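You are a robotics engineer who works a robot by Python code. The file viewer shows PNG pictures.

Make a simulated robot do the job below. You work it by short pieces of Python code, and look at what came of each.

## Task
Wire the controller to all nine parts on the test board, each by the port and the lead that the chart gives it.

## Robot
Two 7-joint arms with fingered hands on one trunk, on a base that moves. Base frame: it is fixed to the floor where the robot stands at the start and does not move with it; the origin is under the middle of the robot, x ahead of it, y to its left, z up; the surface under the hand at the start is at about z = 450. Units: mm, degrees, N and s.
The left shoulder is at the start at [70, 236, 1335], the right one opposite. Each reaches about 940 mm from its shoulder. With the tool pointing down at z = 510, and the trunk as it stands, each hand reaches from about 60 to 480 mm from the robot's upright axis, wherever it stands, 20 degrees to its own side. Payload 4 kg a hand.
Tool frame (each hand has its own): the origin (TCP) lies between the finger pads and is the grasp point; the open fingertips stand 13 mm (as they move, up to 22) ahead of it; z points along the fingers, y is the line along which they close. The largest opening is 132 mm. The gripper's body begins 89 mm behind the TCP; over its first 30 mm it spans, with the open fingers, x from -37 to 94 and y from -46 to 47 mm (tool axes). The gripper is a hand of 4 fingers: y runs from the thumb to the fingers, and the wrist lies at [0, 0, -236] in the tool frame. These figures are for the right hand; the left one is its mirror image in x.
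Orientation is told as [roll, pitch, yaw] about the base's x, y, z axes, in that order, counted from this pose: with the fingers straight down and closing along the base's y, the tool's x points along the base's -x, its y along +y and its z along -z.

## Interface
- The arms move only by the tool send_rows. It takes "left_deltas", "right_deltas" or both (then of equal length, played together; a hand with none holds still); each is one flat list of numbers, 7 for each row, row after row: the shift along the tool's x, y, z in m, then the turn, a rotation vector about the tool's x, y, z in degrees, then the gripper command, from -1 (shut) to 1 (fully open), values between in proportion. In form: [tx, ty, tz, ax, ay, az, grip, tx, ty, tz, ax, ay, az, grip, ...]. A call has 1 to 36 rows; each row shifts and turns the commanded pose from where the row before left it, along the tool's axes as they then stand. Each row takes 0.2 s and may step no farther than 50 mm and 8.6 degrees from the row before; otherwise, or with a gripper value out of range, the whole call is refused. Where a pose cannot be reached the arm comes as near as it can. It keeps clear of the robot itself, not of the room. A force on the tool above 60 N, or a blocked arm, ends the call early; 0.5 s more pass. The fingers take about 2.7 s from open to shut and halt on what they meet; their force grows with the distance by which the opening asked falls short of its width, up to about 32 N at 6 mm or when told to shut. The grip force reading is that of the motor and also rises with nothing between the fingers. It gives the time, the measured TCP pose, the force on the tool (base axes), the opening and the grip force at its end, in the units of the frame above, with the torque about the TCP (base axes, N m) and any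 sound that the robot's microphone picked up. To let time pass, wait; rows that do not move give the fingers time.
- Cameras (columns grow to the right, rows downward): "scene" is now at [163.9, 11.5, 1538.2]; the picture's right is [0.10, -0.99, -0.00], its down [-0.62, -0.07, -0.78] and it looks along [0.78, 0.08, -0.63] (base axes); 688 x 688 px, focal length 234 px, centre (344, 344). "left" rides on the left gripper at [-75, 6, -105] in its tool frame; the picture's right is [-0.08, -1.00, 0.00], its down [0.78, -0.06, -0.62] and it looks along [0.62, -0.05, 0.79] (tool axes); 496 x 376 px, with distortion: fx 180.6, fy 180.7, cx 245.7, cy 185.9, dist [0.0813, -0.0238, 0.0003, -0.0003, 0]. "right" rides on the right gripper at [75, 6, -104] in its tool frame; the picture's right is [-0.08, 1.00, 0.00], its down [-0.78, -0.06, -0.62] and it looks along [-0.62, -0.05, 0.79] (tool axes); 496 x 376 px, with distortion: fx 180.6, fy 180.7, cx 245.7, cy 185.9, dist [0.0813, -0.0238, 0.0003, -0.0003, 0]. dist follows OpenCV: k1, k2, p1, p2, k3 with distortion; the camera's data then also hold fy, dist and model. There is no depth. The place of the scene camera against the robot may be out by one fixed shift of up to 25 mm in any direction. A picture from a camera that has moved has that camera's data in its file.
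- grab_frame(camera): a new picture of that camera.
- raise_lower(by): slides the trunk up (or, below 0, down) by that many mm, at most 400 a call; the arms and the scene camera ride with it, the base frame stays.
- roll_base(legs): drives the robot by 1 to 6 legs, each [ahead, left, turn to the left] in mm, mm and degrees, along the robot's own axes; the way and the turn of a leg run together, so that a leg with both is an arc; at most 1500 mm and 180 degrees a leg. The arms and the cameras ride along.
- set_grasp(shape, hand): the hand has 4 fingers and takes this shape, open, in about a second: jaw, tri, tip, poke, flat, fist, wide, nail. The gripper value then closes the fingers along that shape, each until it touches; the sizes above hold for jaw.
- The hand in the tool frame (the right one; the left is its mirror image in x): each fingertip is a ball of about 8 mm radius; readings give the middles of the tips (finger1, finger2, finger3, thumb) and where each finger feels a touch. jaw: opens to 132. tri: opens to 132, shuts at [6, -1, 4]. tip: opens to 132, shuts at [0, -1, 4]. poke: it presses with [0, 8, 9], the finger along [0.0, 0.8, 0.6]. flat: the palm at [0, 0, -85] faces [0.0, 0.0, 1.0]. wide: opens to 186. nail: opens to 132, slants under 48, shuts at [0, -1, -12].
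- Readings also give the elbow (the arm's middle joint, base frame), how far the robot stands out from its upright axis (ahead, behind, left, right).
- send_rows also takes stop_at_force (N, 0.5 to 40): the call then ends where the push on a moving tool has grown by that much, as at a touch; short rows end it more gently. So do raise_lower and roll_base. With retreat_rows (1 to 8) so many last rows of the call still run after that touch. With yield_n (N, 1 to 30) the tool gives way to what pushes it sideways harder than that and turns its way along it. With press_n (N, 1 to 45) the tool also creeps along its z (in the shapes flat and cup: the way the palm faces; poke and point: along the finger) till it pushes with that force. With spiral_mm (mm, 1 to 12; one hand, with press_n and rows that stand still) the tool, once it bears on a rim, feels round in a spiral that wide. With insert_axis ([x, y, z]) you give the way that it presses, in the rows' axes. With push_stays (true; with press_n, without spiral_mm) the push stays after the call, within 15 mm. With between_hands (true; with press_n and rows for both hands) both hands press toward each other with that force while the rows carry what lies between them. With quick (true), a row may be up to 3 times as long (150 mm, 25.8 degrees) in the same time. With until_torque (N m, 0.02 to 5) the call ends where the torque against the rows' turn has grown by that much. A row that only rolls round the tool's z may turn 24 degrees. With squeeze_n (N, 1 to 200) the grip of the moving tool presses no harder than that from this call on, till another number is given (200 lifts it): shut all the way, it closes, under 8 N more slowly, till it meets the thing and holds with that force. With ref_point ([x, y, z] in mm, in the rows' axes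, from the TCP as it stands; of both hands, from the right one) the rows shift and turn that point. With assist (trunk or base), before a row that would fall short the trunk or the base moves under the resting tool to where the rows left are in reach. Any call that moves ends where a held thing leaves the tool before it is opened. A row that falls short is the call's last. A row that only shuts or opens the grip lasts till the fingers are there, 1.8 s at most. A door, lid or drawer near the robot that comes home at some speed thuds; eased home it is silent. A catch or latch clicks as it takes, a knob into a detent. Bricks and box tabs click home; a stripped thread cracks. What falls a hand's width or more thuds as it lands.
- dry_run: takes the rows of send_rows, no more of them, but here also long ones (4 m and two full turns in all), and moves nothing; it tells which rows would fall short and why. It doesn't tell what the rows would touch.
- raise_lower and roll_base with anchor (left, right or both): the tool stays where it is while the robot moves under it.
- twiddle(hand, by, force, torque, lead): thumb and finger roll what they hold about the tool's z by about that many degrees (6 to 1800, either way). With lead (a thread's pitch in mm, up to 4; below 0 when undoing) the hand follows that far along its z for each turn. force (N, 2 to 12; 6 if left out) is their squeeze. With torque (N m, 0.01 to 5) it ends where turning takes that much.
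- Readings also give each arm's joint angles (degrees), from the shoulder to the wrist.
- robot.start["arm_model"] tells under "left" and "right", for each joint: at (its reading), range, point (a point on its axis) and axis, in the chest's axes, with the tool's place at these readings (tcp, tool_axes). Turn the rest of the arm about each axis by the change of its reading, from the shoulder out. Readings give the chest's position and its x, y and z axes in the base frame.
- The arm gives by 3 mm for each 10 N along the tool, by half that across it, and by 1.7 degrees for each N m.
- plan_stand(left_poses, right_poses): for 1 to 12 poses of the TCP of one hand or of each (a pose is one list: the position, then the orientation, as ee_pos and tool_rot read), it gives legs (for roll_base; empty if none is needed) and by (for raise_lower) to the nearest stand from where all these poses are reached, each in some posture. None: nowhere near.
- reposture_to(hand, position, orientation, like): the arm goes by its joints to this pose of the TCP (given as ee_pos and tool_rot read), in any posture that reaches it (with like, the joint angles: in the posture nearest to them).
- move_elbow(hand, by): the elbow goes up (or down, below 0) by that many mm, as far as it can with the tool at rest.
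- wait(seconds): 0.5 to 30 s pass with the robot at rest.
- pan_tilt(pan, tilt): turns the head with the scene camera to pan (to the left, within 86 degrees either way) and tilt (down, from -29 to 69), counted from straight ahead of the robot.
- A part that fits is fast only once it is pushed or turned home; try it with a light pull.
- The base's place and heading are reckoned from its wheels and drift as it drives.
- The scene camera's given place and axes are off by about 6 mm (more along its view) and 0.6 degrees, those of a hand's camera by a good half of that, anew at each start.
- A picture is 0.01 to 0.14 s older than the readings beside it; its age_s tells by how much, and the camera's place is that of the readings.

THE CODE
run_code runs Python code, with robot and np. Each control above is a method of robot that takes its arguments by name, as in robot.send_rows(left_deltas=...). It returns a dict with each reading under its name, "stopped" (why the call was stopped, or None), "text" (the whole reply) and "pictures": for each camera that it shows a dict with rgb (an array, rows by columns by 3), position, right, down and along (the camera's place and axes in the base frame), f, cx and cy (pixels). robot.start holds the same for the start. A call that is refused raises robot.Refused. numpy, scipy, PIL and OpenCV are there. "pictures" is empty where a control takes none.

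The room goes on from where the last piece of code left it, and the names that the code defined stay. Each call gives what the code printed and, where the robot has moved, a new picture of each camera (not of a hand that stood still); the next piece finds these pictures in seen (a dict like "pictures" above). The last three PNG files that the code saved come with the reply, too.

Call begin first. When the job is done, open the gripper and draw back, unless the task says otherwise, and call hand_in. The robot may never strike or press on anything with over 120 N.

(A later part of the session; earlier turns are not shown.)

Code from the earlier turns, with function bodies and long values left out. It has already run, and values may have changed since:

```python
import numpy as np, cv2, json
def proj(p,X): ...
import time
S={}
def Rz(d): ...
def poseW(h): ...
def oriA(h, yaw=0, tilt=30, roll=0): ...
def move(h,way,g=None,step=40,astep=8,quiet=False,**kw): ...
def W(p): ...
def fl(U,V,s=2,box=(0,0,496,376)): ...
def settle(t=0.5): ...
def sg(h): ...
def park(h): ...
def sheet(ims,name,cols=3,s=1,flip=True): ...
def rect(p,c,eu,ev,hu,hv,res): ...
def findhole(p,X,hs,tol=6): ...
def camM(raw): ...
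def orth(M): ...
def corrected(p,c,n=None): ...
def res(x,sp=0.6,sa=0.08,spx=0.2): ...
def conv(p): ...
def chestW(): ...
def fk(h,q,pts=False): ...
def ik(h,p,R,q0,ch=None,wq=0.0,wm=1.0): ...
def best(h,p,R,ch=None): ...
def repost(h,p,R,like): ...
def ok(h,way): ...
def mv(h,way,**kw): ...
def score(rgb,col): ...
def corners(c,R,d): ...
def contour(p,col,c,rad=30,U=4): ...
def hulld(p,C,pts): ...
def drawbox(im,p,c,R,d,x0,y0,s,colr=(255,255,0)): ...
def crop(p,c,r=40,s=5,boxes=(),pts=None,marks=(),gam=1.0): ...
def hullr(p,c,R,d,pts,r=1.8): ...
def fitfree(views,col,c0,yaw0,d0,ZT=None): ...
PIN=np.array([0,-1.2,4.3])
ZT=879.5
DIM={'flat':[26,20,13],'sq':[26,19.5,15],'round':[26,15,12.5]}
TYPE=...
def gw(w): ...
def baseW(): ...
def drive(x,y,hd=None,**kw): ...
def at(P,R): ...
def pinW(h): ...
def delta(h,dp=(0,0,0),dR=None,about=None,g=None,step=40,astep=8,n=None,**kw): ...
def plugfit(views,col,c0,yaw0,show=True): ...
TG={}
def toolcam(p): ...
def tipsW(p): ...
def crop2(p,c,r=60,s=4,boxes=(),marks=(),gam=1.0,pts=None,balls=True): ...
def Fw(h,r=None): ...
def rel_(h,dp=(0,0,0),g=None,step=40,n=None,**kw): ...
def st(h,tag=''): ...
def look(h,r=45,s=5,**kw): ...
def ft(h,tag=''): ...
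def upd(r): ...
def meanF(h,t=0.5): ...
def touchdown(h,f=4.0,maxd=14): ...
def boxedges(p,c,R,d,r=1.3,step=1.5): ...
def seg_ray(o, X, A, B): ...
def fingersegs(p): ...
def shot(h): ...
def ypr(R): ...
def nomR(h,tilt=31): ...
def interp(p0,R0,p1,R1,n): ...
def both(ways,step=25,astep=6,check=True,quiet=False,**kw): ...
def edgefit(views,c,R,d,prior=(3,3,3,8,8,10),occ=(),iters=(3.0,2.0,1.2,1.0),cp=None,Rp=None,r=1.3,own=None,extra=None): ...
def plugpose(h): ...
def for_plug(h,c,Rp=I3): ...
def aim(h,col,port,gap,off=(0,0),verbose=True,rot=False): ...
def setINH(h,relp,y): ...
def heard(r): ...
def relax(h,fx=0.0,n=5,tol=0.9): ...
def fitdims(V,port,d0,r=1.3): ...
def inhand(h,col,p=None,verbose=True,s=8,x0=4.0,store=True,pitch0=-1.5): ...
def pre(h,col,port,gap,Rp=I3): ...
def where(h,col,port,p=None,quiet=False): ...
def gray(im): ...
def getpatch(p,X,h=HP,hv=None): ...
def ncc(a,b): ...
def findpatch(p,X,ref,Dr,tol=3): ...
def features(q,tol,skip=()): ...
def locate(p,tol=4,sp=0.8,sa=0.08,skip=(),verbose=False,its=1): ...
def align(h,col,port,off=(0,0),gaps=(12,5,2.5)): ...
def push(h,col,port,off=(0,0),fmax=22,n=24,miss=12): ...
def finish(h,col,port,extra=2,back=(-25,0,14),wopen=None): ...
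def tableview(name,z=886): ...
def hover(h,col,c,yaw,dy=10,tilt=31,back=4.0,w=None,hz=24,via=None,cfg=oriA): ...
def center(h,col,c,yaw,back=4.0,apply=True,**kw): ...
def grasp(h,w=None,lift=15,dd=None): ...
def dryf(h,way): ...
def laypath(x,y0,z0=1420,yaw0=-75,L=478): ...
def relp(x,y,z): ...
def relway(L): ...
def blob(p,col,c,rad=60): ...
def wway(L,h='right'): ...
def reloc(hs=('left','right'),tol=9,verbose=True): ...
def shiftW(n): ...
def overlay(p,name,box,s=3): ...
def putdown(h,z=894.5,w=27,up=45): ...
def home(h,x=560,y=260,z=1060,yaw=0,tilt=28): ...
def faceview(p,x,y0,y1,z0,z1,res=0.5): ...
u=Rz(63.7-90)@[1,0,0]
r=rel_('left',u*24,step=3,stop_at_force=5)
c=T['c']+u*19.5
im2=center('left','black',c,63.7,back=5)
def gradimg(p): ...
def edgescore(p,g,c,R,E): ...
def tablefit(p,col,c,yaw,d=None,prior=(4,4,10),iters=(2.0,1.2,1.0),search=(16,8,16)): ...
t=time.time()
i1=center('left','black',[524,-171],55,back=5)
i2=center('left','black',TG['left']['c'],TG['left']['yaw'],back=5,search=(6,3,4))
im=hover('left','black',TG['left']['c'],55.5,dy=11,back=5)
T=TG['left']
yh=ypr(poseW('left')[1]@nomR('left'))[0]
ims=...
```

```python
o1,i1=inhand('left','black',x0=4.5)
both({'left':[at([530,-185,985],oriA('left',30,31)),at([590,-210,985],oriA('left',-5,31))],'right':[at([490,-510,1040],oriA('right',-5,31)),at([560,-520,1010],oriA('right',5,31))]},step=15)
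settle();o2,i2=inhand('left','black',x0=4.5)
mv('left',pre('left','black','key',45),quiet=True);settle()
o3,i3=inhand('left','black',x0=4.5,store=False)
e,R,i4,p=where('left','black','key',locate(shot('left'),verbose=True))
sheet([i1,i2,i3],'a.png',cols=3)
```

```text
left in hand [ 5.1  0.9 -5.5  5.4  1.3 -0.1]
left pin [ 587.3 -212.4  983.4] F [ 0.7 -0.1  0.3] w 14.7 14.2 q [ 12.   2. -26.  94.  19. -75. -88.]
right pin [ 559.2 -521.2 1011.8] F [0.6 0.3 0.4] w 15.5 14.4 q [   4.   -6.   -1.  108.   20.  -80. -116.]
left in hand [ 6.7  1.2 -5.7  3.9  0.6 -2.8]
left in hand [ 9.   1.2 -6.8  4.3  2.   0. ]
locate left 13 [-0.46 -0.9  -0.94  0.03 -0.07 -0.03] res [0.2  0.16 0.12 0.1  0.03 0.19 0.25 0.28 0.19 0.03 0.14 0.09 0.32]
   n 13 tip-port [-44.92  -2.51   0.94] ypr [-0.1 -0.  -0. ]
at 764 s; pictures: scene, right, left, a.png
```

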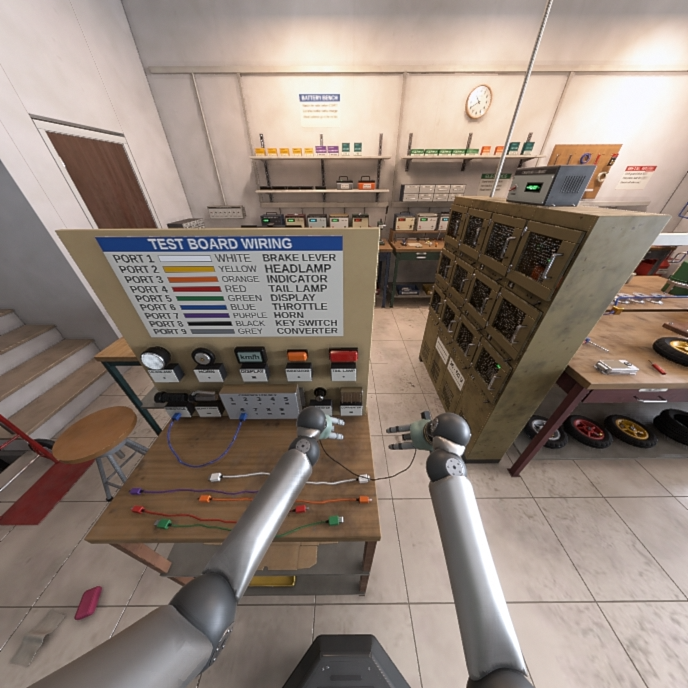

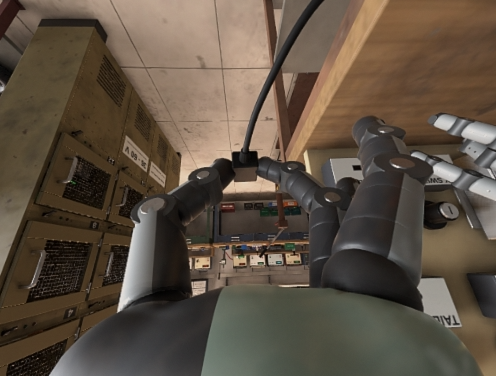

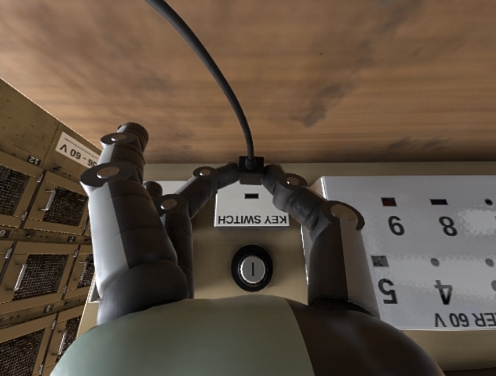

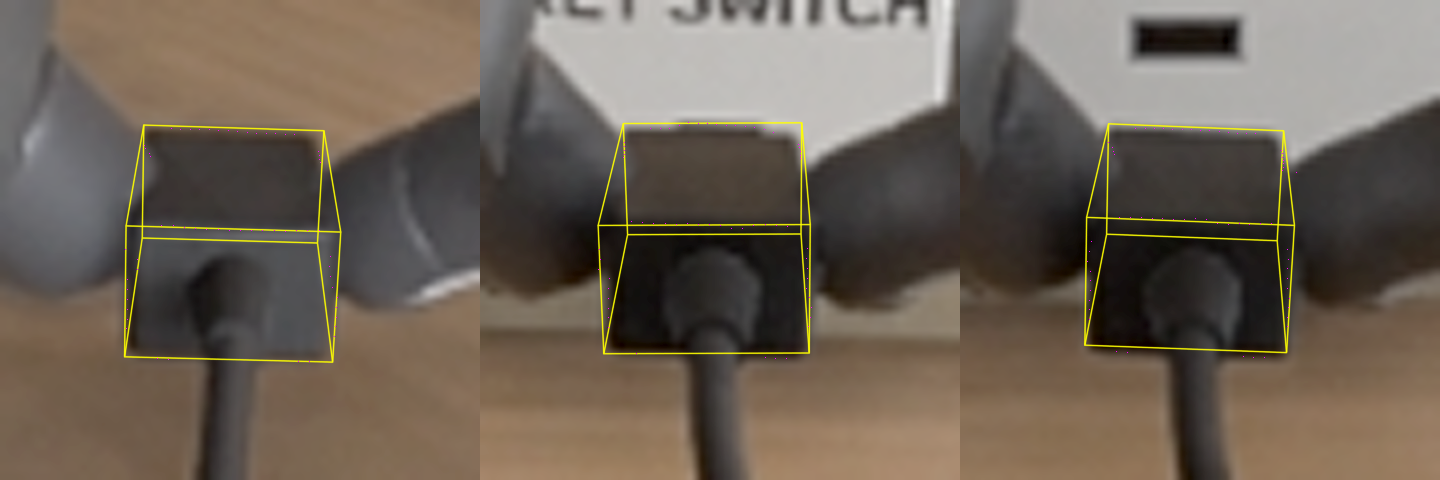

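```python
setINH('left',[4.4,1.0,-5.2],[5.0,1.2,0.0])
mv('left',pre('left','black','key',25,Rz(-1.0)),quiet=True);settle()
i0=align('left','black','key')
okk,ims=push('left','black','key')
if okk: ims.append(finish('left','black','key'))
sheet([i0,ims[len(ims)//2],ims[-1]],'a.png',cols=3)
```

```text
aligned n 4 [-1.42 -0.48  0.35] [-1.2  0.  -0.2]
  3 [ 1.4 -0.1  0.1] F [-0.9  0.   0.3] 14  
  3 [2.  0.4 0.2] F [-1.3 -0.4  0.2] 14  
  4 [ 3.5  0.3 -0.5] F [-2.7  0.1  0.3] 33  
  5 [ 3.6  0.1 -0.1] F [-3.4  0.4 -0. ] 32  
  5 [ 4.3  0.1 -0.3] F [-5.7  0.8  0.3] 32  
  4 [ 5.7 -0.2  0.1] F [-7.2  1.7  0.1] 32  
  5 [ 6.1 -0.2 -0.1] F [-8.1  0.5  0.6] 32  
  4 [ 6.9 -0.1 -0.3] F [-11.2   1.    1. ] 32  
  4 [ 7.6 -0.  -0.2] F [-13.4   1.3   0.9] 32  
  3 [ 9.9 -0.1 -0.5] F [-12.3   1.3   0.9] 32 idle ['heard: snap']
  3 [10.  -0.1 -0.4] F [-13.    1.5   0.4] 32 idle 
depth pushed 10.8 (-16.1 N), free 10.0, pulled 9.7 (3.1 N)
released key [-0.3  0.6 -0.6]
at 799 s; pictures: scene, left, a.png
```

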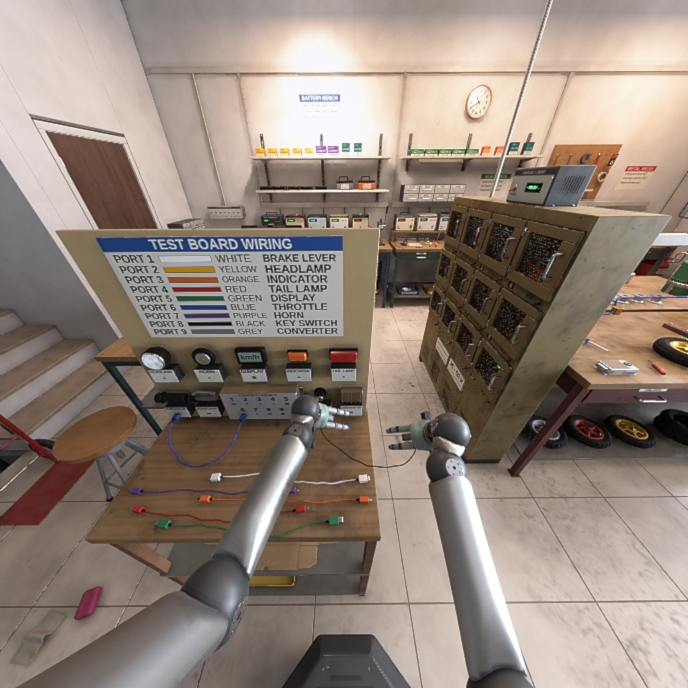

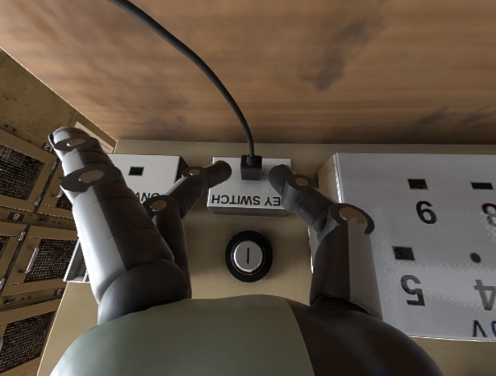

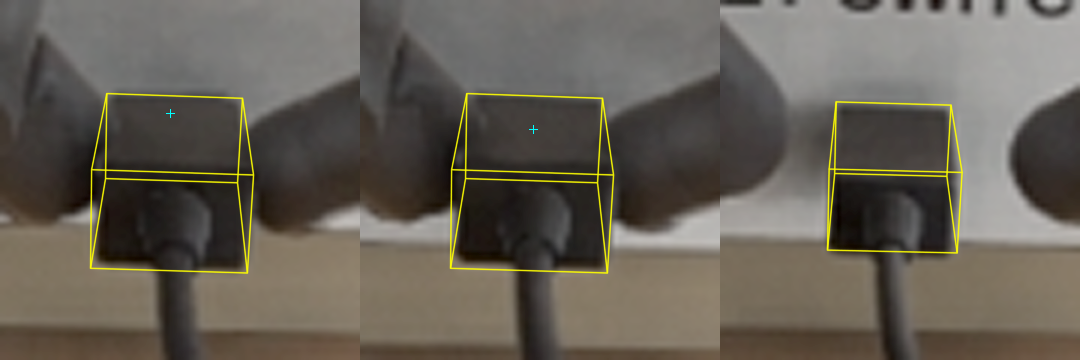

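```python
mv('left',[at([630,-212,1000],oriA('left',-5,30)),at([540,-60,1080],oriA('left',0,28))],quiet=True)
mv('right',at([550,-450,1050],oriA('right',5,31)),step=15,quiet=True)
drive(-30,-50,anchor='right')
w=[at([545,-330,1085],oriA('right',5,31)),at([555,-200,1095],oriA('right',5,31)),at([570,-50,1040],oriA('right',5,31))]
mv('right',w,step=15);settle();reloc()
o1,i1=inhand('right','black',x0=4.0)
sheet([i1],'a.png',cols=1);tableview('b.png')
```

```text
left at [ 536.5  -63.7 1079.7] err [-1.5 -2.5 -4.1] 0.1 F [1.2 0.5 0.6] w 27.3 q [  7.   2.  -3. 116.  10. -95. -97.]  
base (array([ -37.43, -153.87]), np.float64(-0.17626366158106066)) 
right at [ 572.9  -57.9 1040.4] err [ 5.2 -8.9 -3.3] 1.1 F [  3.1 -28.1  -0.3] w 15.0 q [ 29.  -5. -53.  84.  25. -84. -66.]  
reloc 45 [-0.7   0.66  0.02] maxres 3.1 base (array([ -36.78, -154.29]), np.float64(-0.1952175525804023))
right in hand [ 4.7  1.5 -2.7 -4.8 -3.6 -3.3]
at 813 s; pictures: scene, right, left, a.png, b.png
```

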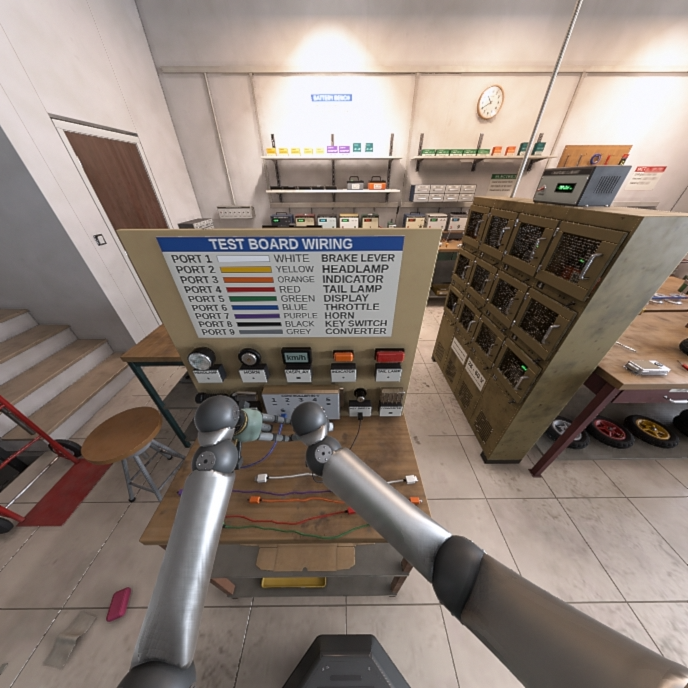

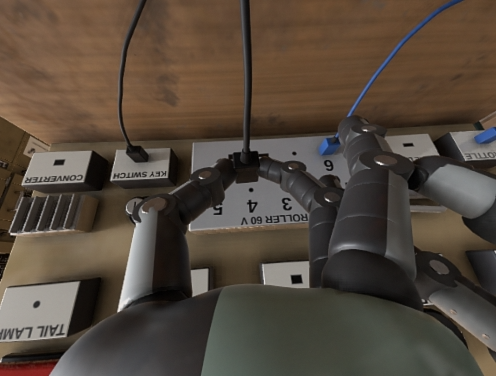

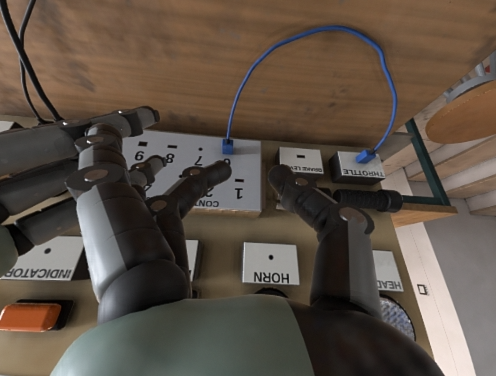

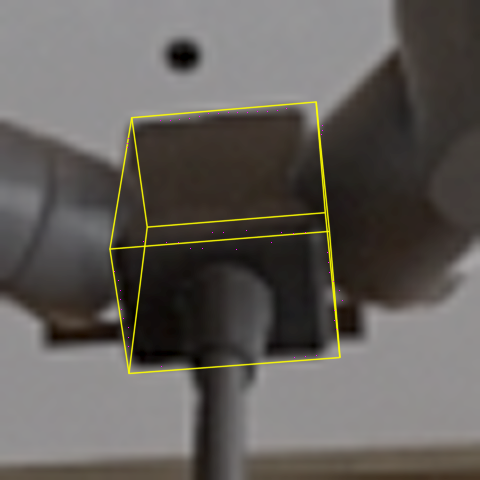

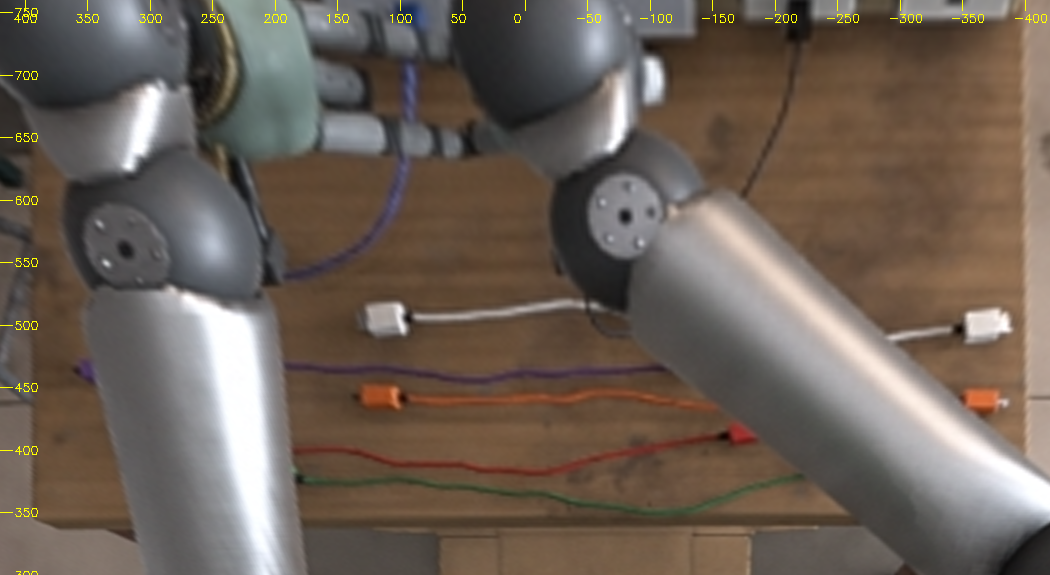

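```python
rel_('right',[0,-45,0],step=8);settle();ft('right');ft('left')
mv('left',at([520,230,1090],oriA('left',0,28)),step=20)
def handpts(p,R,h):
    s=1 if h=='right' else -1
    L=[[0,0,4],[23,100,-10],[-23,100,-10],[23,70,-50],[-23,70,-50],[0,-50,-45],[25,40,-100],[-25,40,-100],[25,-35,-100],[-25,-35,-100],[75*s,6,-106],[0,0,-160],[0,0,-236]]
    return np.array(L)@R.T+p
def handgap(h,way):
    o='left' if h=='right' else 'right';A=handpts(*poseW(o),o);cur=poseW(h);m=1e9
    for w in way:
        for p,R in interp(*cur,np.array(w[0],float),w[1],8): m=min(m,np.linalg.norm(handpts(p,R,h)[:,None]-A,axis=2).min())
        cur=(np.array(w[0],float),w[1])
    return m
def mv(h,way,**kw):
    if isinstance(way,tuple): way=[way]
    g=handgap(h,way)
    if g<65: raise RuntimeError('hands too near: %.0f'%g)
    t=dryf(h,way)
    if not t.startswith('every row is in reach'): raise RuntimeError(h+' not in reach: '+t)
    kw.setdefault('quiet',True)
    r=move(h,way,**kw)
    if r['stopped']: raise RuntimeError('stopped: '+r['stopped'])
    if np.linalg.norm(r[h+'_ft_force'])>5: raise RuntimeError('force %s'%Fw(h))
    return r
_drive=drive
def drive(x,y,hd=None,**kw):
    r=_drive(x,y,hd,**kw)
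    if np.linalg.norm(baseW()[0]-[x,y])>35 or r['stopped']: raise RuntimeError('drive short '+r['text'][-300:])
    return r
mv('right',at([570,-90,1010],oriA('right',5,31)));settle();ft('right')
o1,i1=inhand('right','black',x0=4.0)
sheet([i1],'a.png',cols=1);tableview('b.png')
```

```text
w 15.0 gf 30.1 [[23.4, 77.1, 4.8], [0.6, 14.3, 4.6], [-24.0, 76.8, 3.9], [0.2, -14.7, 2.5]] [None, [-0.5, 10.6, 4.3], [-23.3, 60.6, -63.5], [-0.3, -9.3, 3.4]] F [ 0.7 -1.3 -1.8]
 w 27.3 gf 0.0 [[-22.5, 103.5, -12.8], [0.3, 22.1, 5.1], [22.6, 111.8, -22.6], [-0.6, -23.3, 2.8]] [None, None, [24.1, 119.3, -21.4], None] F [-1.5  2.6  2.8]
left at [ 518.1  225.8 1095.6] err [ 0.1 -3.   1.8] 0.4 F [-0.6 -0.1 -0.1] w 27.3 q [  12.   -6.   26.  117.    7. -100. -123.]  
 w 14.9 gf 14.4 [[23.4, 77.1, 4.8], [0.6, 14.3, 4.6], [-23.3, 77.0, 3.8], [0.4, -15.6, 2.5]] [None, [-0.4, 8.3, 4.4], None, [-0.6, -10.2, 4.5]] F [-0.3  0.7  0.5]
right in hand [ 6.9  1.6 -3.9 -2.3 -2.1 -1.3]
at 819 s; pictures: scene, right, left, a.png, b.png
```

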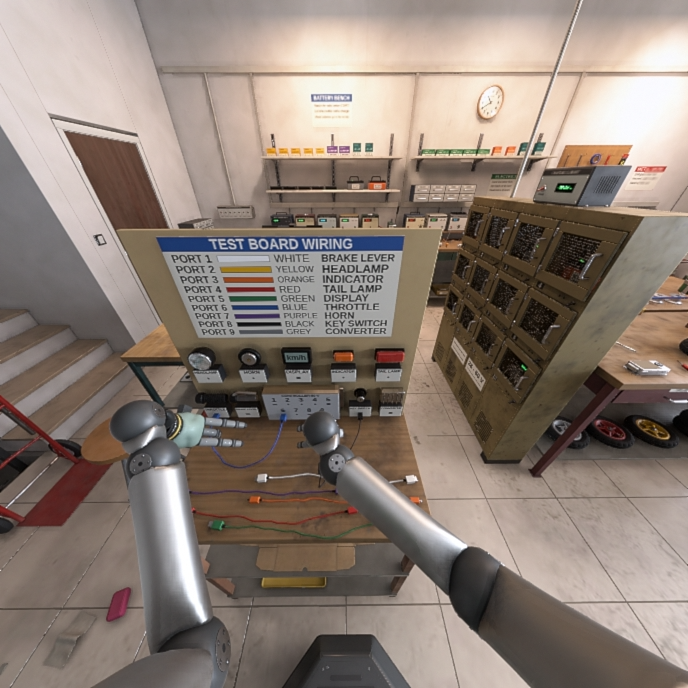

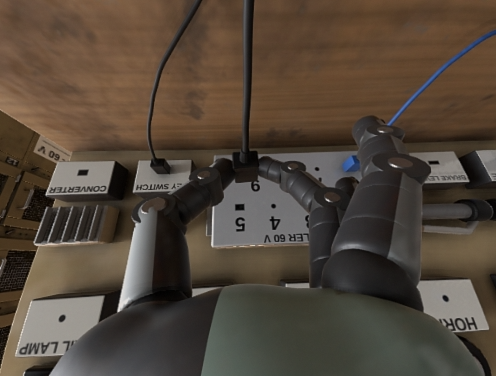

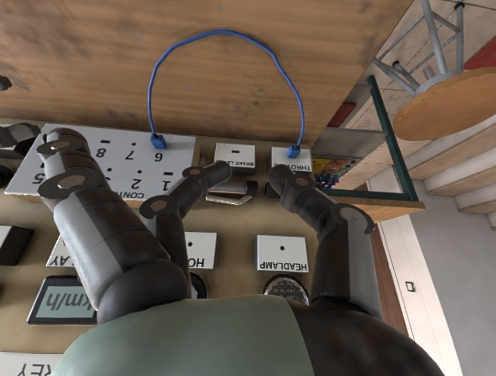

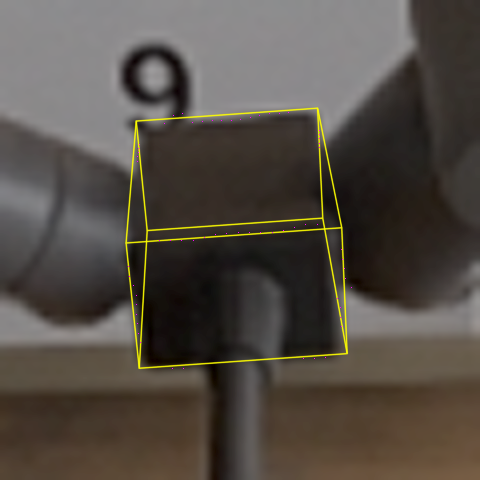

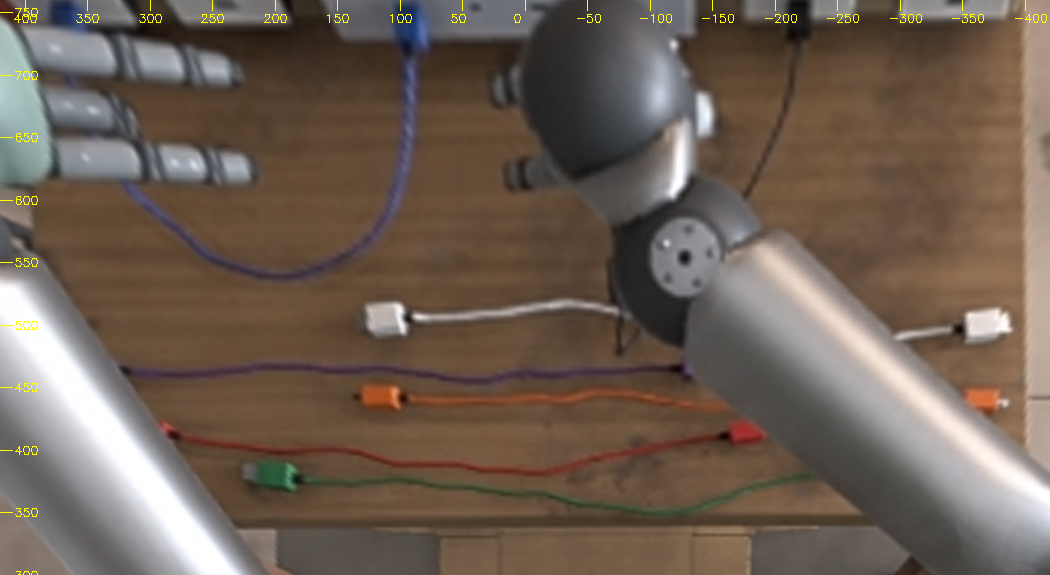

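```python
mv('left',at([480,150,1110],oriA('left',0,28)),step=20)
drive(-20,30,anchor='right');settle();reloc()
mv('right',at([600,-40,975],oriA('right',3,31)));settle()
o1,i1=inhand('right','black',x0=5.0)
mv('right',at([600,-40,945],oriA('right',3,31)));settle()
o2,i2=inhand('right','black',x0=5.0)
sheet([i1,i2],'a.png',cols=2)
```

```text
base (array([-14.01,  35.15]), np.float64(-0.1952175525804023)) 
reloc 37 [-1.64  1.27 -0.03] maxres 2.6 base (array([-12.38,  33.51]), np.float64(-0.16566371430363347))
right in hand [ 3.9  1.9 -2.5 -4.7 -1.  -5.4]
right in hand [ 3.9  1.8 -2.6 -4.7 -0.6 -4.9]
at 829 s; pictures: scene, right, left, a.png
```

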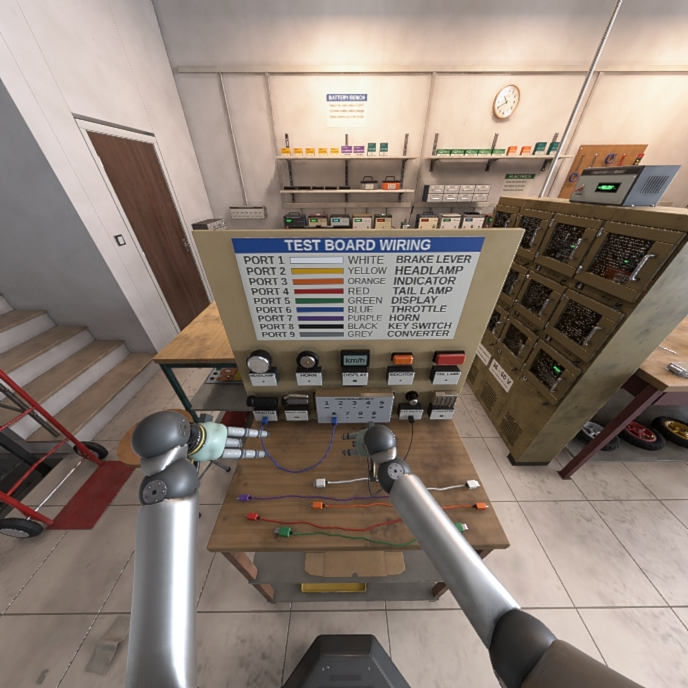

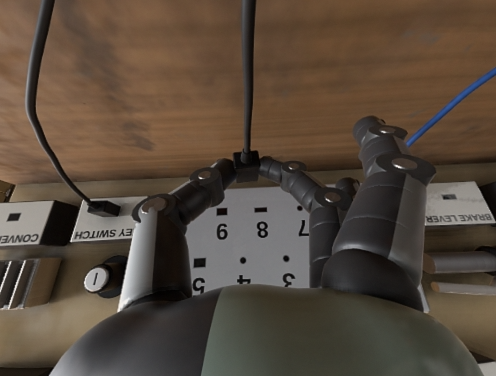

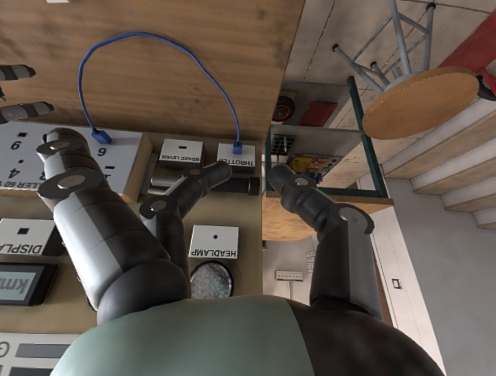

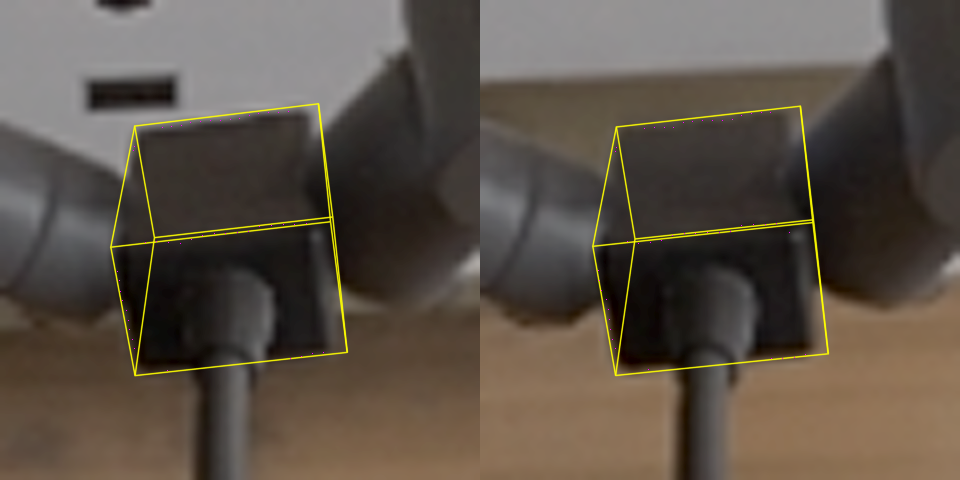

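```python
setINH('right',[4.0,1.8,-2.7],[-4.2,-0.9,-5.0])
mv('right',pre('right','black','p8',25,Rz(1.0)));settle()
i0=align('right','black','p8')
okk,ims=push('right','black','p8')
if okk: ims.append(finish('right','black','p8'))
sheet([i0,ims[len(ims)//2],ims[-1]],'a.png',cols=3)
```

```text
aligned n 5 [-2.57  0.3   0.35] [ 1.1 -0.5 -0. ]
  5 [-0.9  0.   0.4] F [-0.7 -0.8 -0.3] 14  
  5 [0.7 0.2 0.3] F [-2.5 -0.5  0.4] 32  
  5 [ 1.6 -0.1 -0.2] F [-5.  -1.4  0.8] 32  
  4 [ 2.5 -0.5 -0.6] F [-6.4 -1.2  0.7] 32  
  4 [ 3.4 -0.5 -0.8] F [-7.7 -0.7  1.2] 32  
  4 [ 4.3 -0.5 -0.2] F [-9.9 -1.1  1.2] 32  
  4 [ 4.9 -0.3 -0.2] F [-11.5  -2.3   1.1] 32  
  4 [ 7.  -0.4 -0.3] F [-10.7  -1.2   0.9] 32 idle 
  4 [ 7.6 -0.6 -0.3] F [-11.3  -0.6   1.2] 33 idle ['heard: snap']
  4 [ 8.2 -0.6 -0.4] F [-12.6  -1.6   1.5] 33 idle 
depth pushed 8.9 (-17.4 N), free 8.2, pulled 7.8 (3.3 N)
released p8 [-0.1 -0.8 -0.4]
at 861 s; pictures: scene, right, a.png
```

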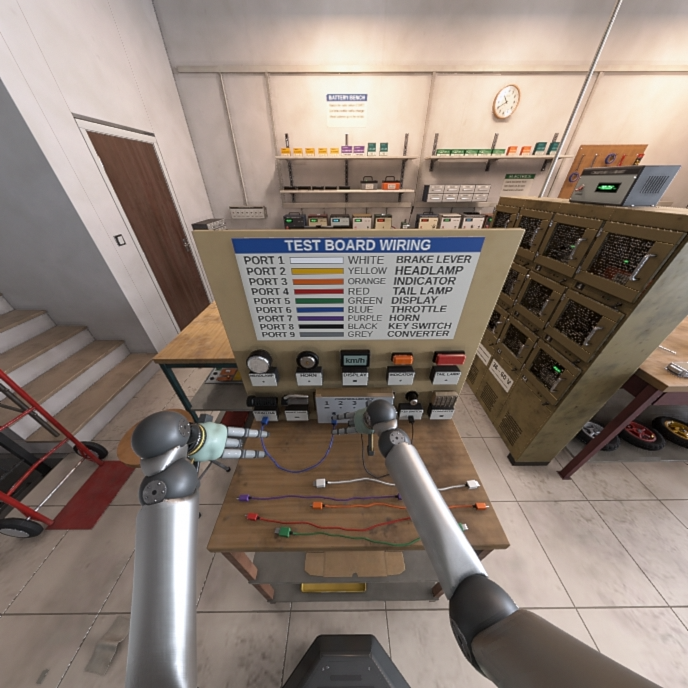

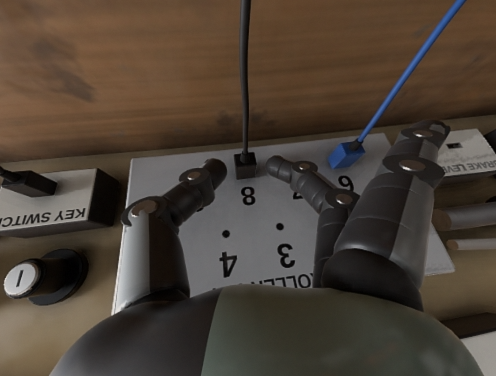

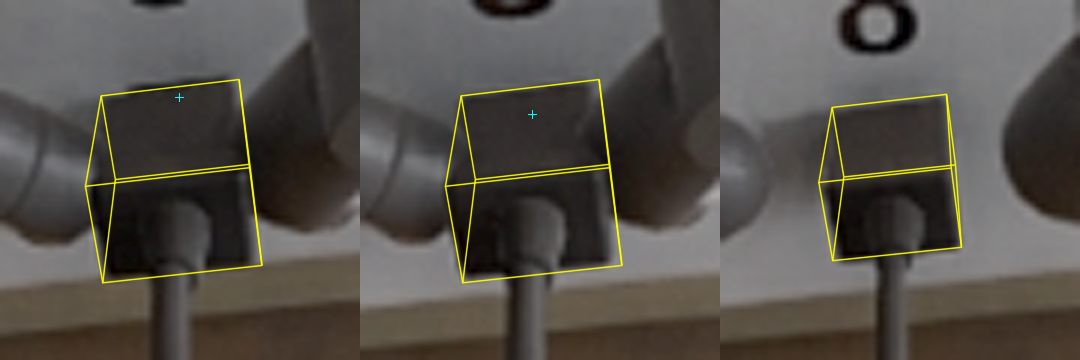

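```python
mv('right',[at([635,-24,1010],oriA('right',4,30)),at([560,-120,1080],oriA('right',0,28)),at([480,-330,1060],oriA('right',0,28))])
mv('left',at([470,330,1060],oriA('left',0,28)));settle();reloc();tableview('b.png')
```

```text
reloc 17 [ 0.82 -0.31 -0.05] maxres 1.9 base (array([-13.3,  33.1]), np.float64(-0.11320964893567975))
at 867 s; pictures: scene, right, left, b.png
```

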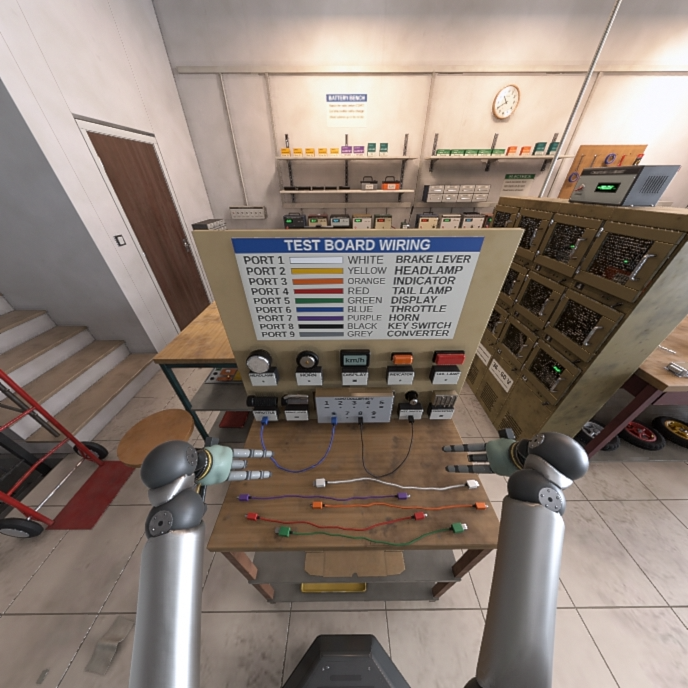

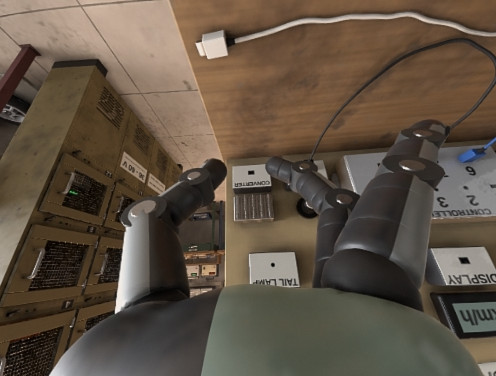

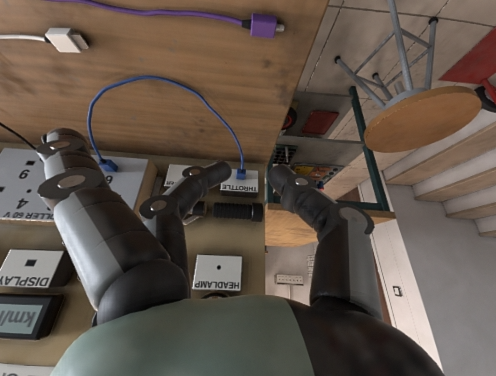

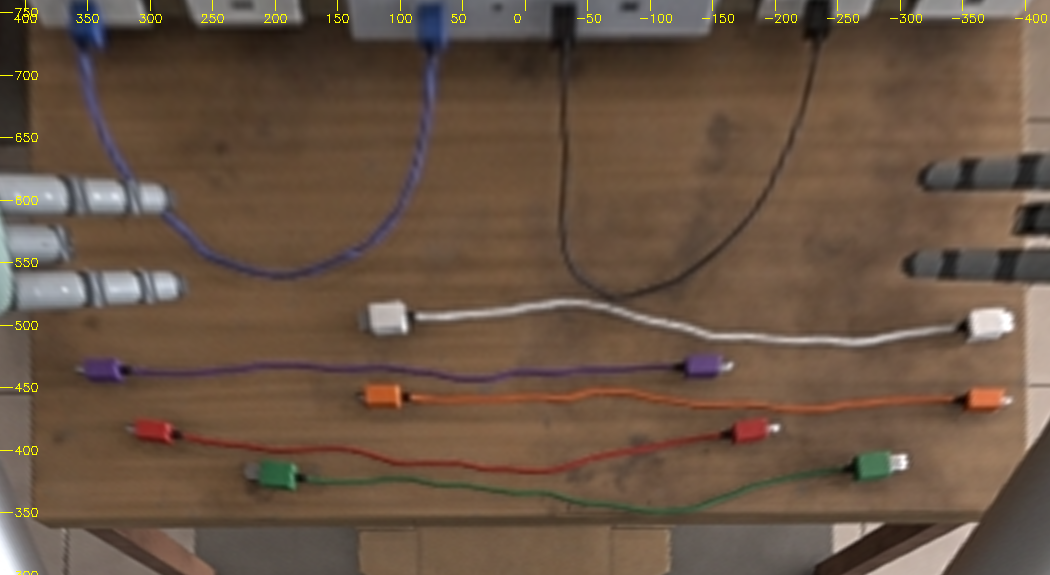

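```python
def spot(h,col,c,yaw,search=(12,10,16)):
    p=locate(shot(h));c,yaw,pts=tablefit(p,col,c,yaw,search=search);print('spot',col,c.round(1),round(yaw,1))
    return c,yaw,crop(p,c,r=33,s=6,boxes=[(c,Rz(yaw),DIM[TYPE[col]])],gam=0.8)
def center(h,col,c,yaw,back=4.0,search=(6,5,4),**kw):
    d=DIM[TYPE[col]];p=shot(h);c2,y2,pts=tablefit(p,col,c,yaw,search=search,**kw);o,Rt=toolcam(p);pin=o+Rt@PIN
    tg=c2-Rz(y2)@[back,0,0];dd=np.r_[(tg-pin)[:2],0]
    print(h,col,'plug',c2.round(1),round(y2,1),'corr',dd.round(1),'pin z',pin[2].round(1))
    TG[h]=dict(c=c2,yaw=y2,dd=dd,z=pin[2],col=col)
    return crop2(p,c2,r=40,s=5,boxes=[(c2,Rz(y2),d)],pts=pts,balls=False,gam=0.8)
mv('right',at([490,-350,990],oriA('right',0,25)));settle()
c,yaw,i0=spot('right','white',[498,-367],-88)
i1=hover('right','white',c,yaw,dy=11,back=5,via=[at([490,-355,960],oriA('right',-40,30))])
sheet([i0,i1],'a.png',cols=2)
```

```text
spot white [ 495.6 -359.3  886. ] -84.8
right white plug [ 495.5 -361.3  886. ] -83.1 corr [ 1.  -0.4  0. ] pin z 913.7
at 872 s; pictures: scene, right, a.png
```

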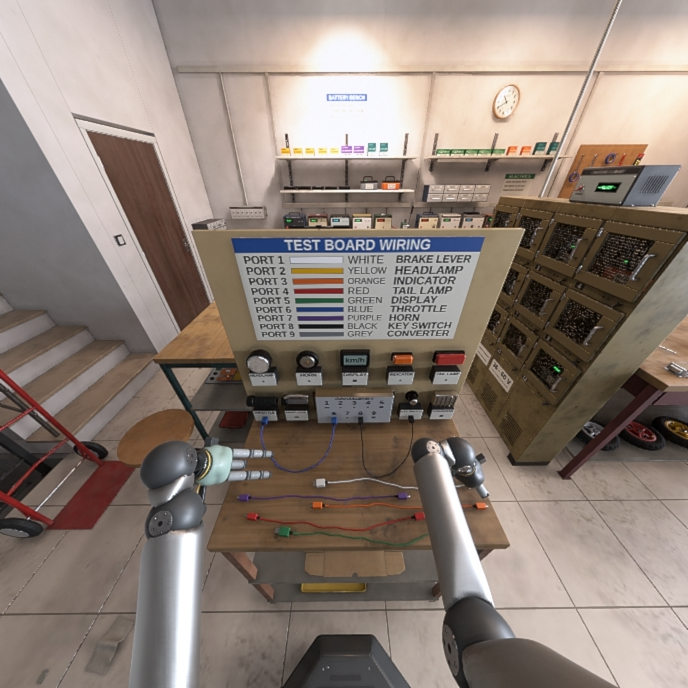

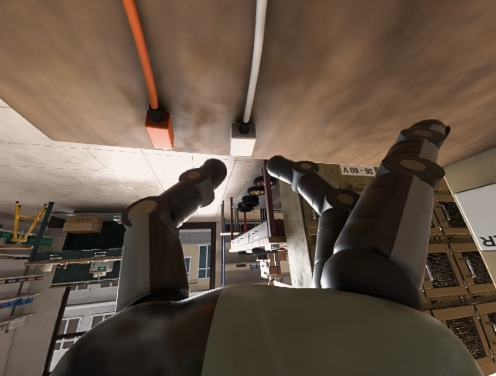

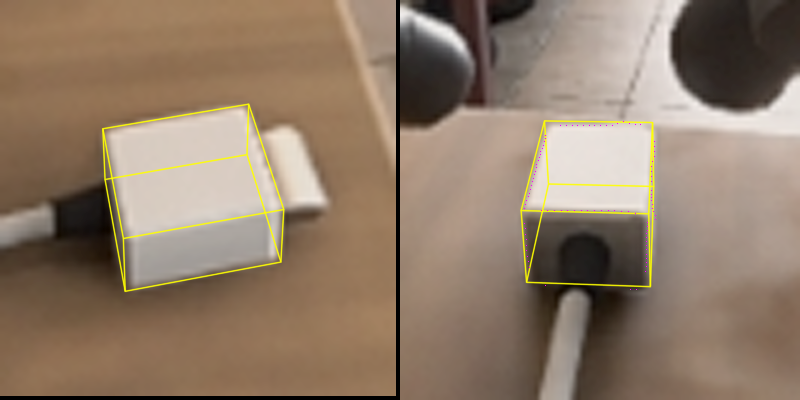

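```python
ims=grasp('right',lift=22);assert len(ims)>1
oR,iR=inhand('right','white',x0=4.5,s=6)
mv('right',at([497,-425,918],oriA('right',-76,31)),step=8)
mv('left',at([470,200,1040],oriA('left',0,28)))
drive(-50,-190,anchor='right');settle();reloc(('left',))
mv('left',at([480,50,990],oriA('left',0,25)));settle()
c,yaw,i0=spot('left','white',[503,52],88,search=(22,10,12))
i1=hover('left','white',c,yaw,dy=11,back=5,via=[at([495,45,965],oriA('left',40,30))])
sheet([ims[1],iR,i0,i1],'a.png',cols=4)
```

```text
right down: F [ 0.4 -0.1  3.7] pin [ 494.6 -355.3  892.7] [ 496.6 -354.5  890.5] touch [None, None, None, [5.6, -26.9, 14.1]]
held w 15.1 gf 14.4 [False, True, False, True]
right in hand [ 4.5  2.  -3.9 -5.5  0.4  1.3]
base (array([-22.46,  -9.28]), np.float64(-0.3132096489356684)) 
Traceback (most recent call last):
  File "code102", line 6, in <module>
    drive(-50,-190,anchor='right');settle();reloc(('left',))
    ~~~~~^^^^^^^^^^^^^^^^^^^^^^^^^
  File "code97", line 28, in drive
    if np.linalg.norm(baseW()[0]-[x,y])>35 or r['stopped']: raise RuntimeError('drive short '+r['text'][-300:])
                                                            ^^^^^^^^^^^^^^^^^^^^^^^^^^^^^^^^^^^^^^^^^^^^^^^^^^^
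RuntimeError: drive short el left (down, up): [-941.0, -1.0]
robot x, y, heading: [1268.5, 569.0, -136.7]
stands out: [613.0, 288.0, 383.0, 437.0]
chest position: [1267.4, 565.1, 1461.1]
chest axes: [[-0.7265, -0.6872, -0.0025], [0.6872, -0.7265, -0.0007], [-0.0013, -0.0022, 1.0]]
head pan, tilt: [0.0, 35.0]
cut short: leg 1
at 887 s; pictures: scene, right, left
```

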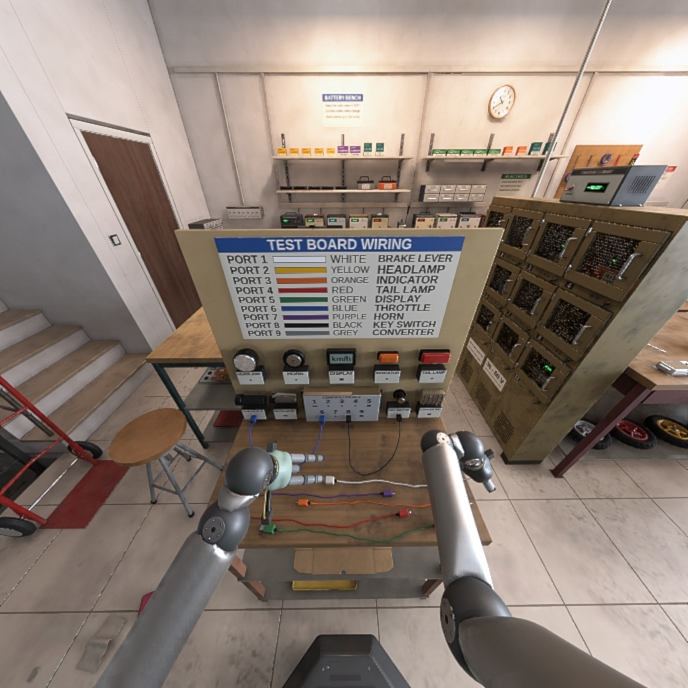

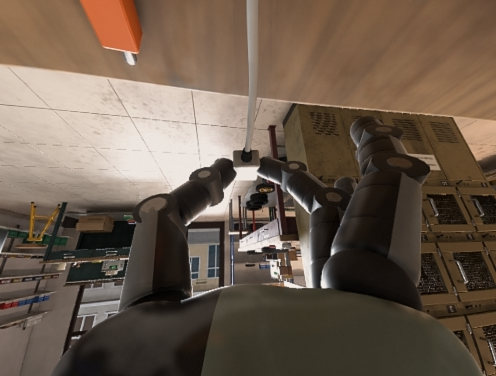

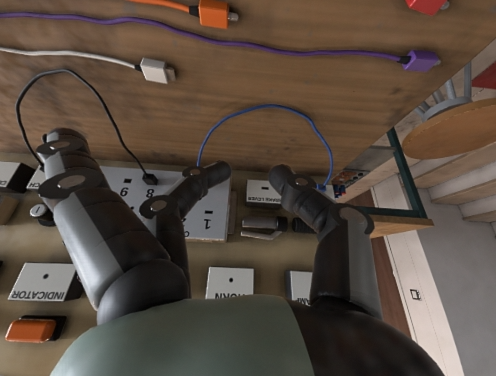

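```python
print(np.round(S['right_joint angles']),S['right_elbow'])
mv('right',at([500,-418,925],oriA('right',-50,31)),step=8,astep=4)
r=upd(robot.move_elbow(hand='right',by=40));print(np.round(S['right_joint angles']),S['right_elbow'],r['stopped'])
drive(-50,-190,anchor='right');settle();reloc(('left',))
mv('left',at([480,50,990],oriA('left',0,25)));settle()
c,yaw,i0=spot('left','white',[503,48],88,search=(22,10,12))
i1=hover('left','white',c,yaw,dy=11,back=5,via=[at([495,45,965],oriA('left',40,30))])
sheet([ims[1],iR,i0,i1],'a.png',cols=4)
```

```text
[  18.   -9.   10.   79.   80.  -50. -104.] [992.8, 563.5, 1142.0]
[ -1.  30. -14. 100.  -1. -79. -19.] [923.1, 795.5, 1156.8] None
base (array([ -49.2 , -181.31]), np.float64(-0.3132096489356684)) 
reloc 22 [ 0.18  0.21 -0.09] maxres 0.8 base (array([ -49.18, -182.56]), np.float64(-0.22779697207812433))
spot white [504.1  39.6 886. ] 86.4
left white plug [502.2  38.8 886. ] 86.5 corr [-1.6 -1.9  0. ] pin z 914.7
at 902 s; pictures: scene, right, left, a.png
```

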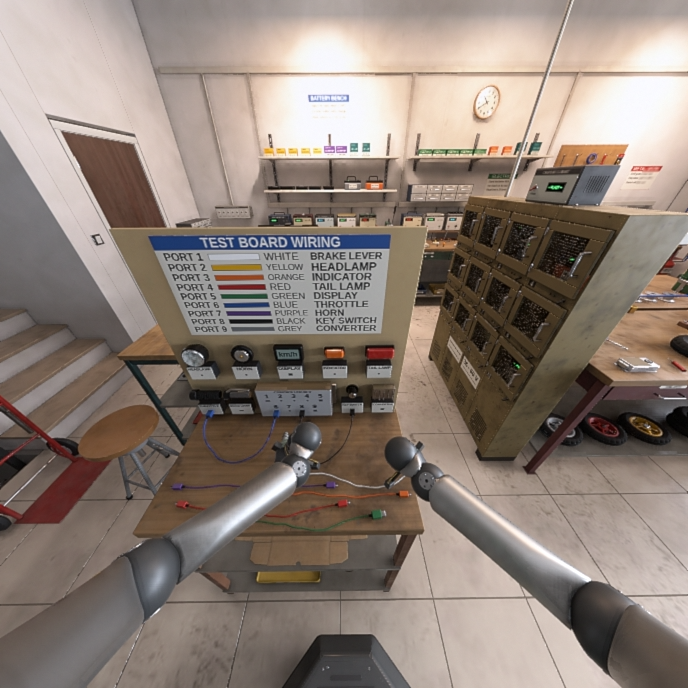

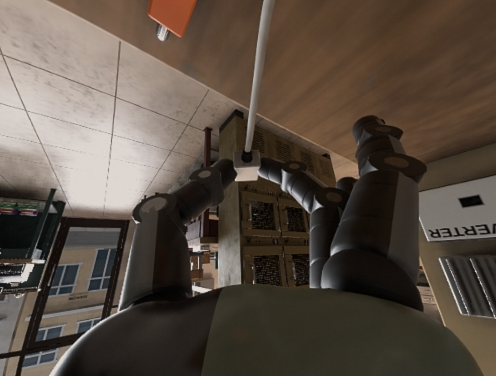

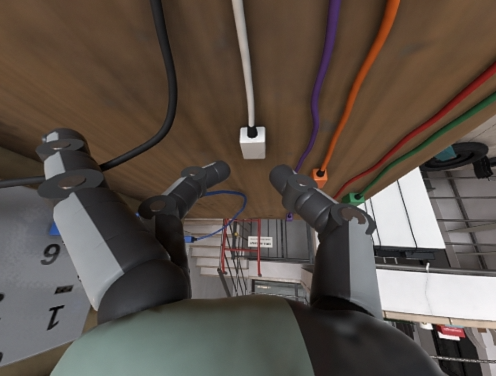

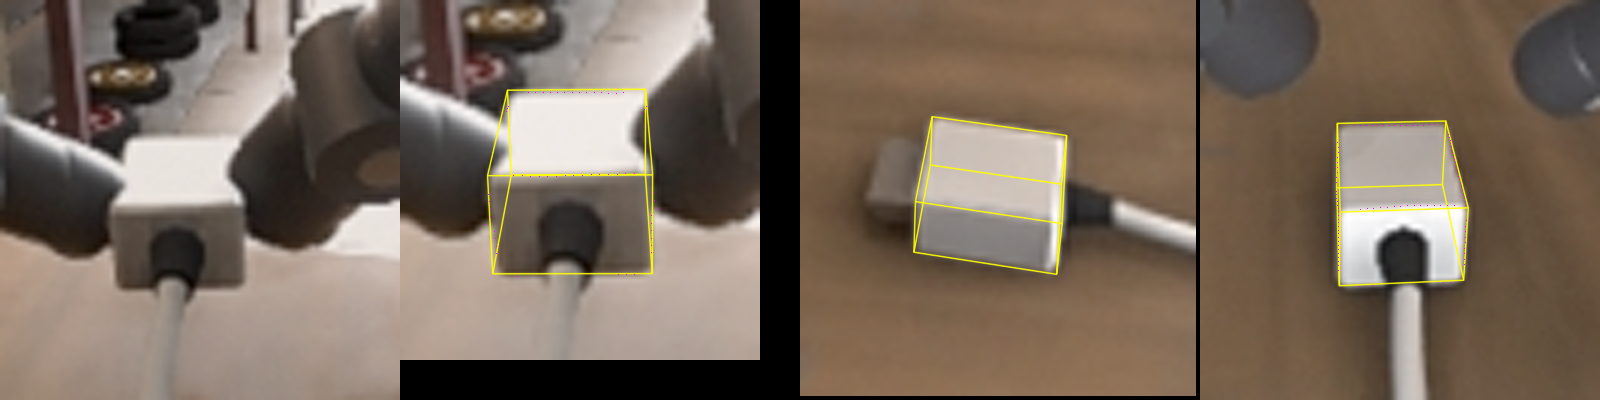

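```python
ims=grasp('left',lift=18);assert len(ims)>1
oL,iL=inhand('left','white',x0=4.5,s=6)
both({'left':[at([490,40,950],oriA('left',66,31)),at([500,20,1010],oriA('left',30,31)),at([520,0,1050],oriA('left',-5,31))],
      'right':[at([495,-390,960],oriA('right',-40,31)),at([505,-345,1020],oriA('right',-15,31)),at([520,-310,1060],oriA('right',5,31))]},step=15)
drive(-25,-50);settle();reloc();print(pinW('left'),pinW('right'))
o2,i2=inhand('left','white',x0=4.5,s=6,store=False)
sheet(ims+[iL,i2],'a.png',cols=4)
```

```text
left down: F [-0.9  0.   5.9] pin [502.7  32.9 891.4] [501.6  33.  892.6] touch [None, [-4.9, 21.5, 14.5], None, [-5.7, -28.0, 15.6]]
held w 11.0 gf 14.0 [False, True, False, True]
left in hand [ 4.7  1.5 -5.   5.7  1.3 -0. ]
left pin [ 517.4    1.1 1048.7] F [-0.3  1.1  0. ] w 11.0 14.5 q [  2.   2.  -8. 117.   3. -87. -89.]
right pin [ 519.3 -308.4 1059.9] F [-1.1 -0.4 -0.3] w 15.5 14.6 q [  6.   4. -14. 115. -21. -89. -59.]
base (array([-26.65, -51.69]), np.float64(-0.32779697207814706)) 
reloc 27 [-0.18 -1.41  0.03] maxres 2.0 base (array([-26.49, -50.09]), np.float64(-0.354318152334713))
[ 542.8   134.6  1050.12] [ 543.18 -174.77 1060.91]
left in hand [ 3.5  1.1 -4.8  5.2 -1.4  0.1]
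at 918 s; pictures: scene, right, left, a.png
```

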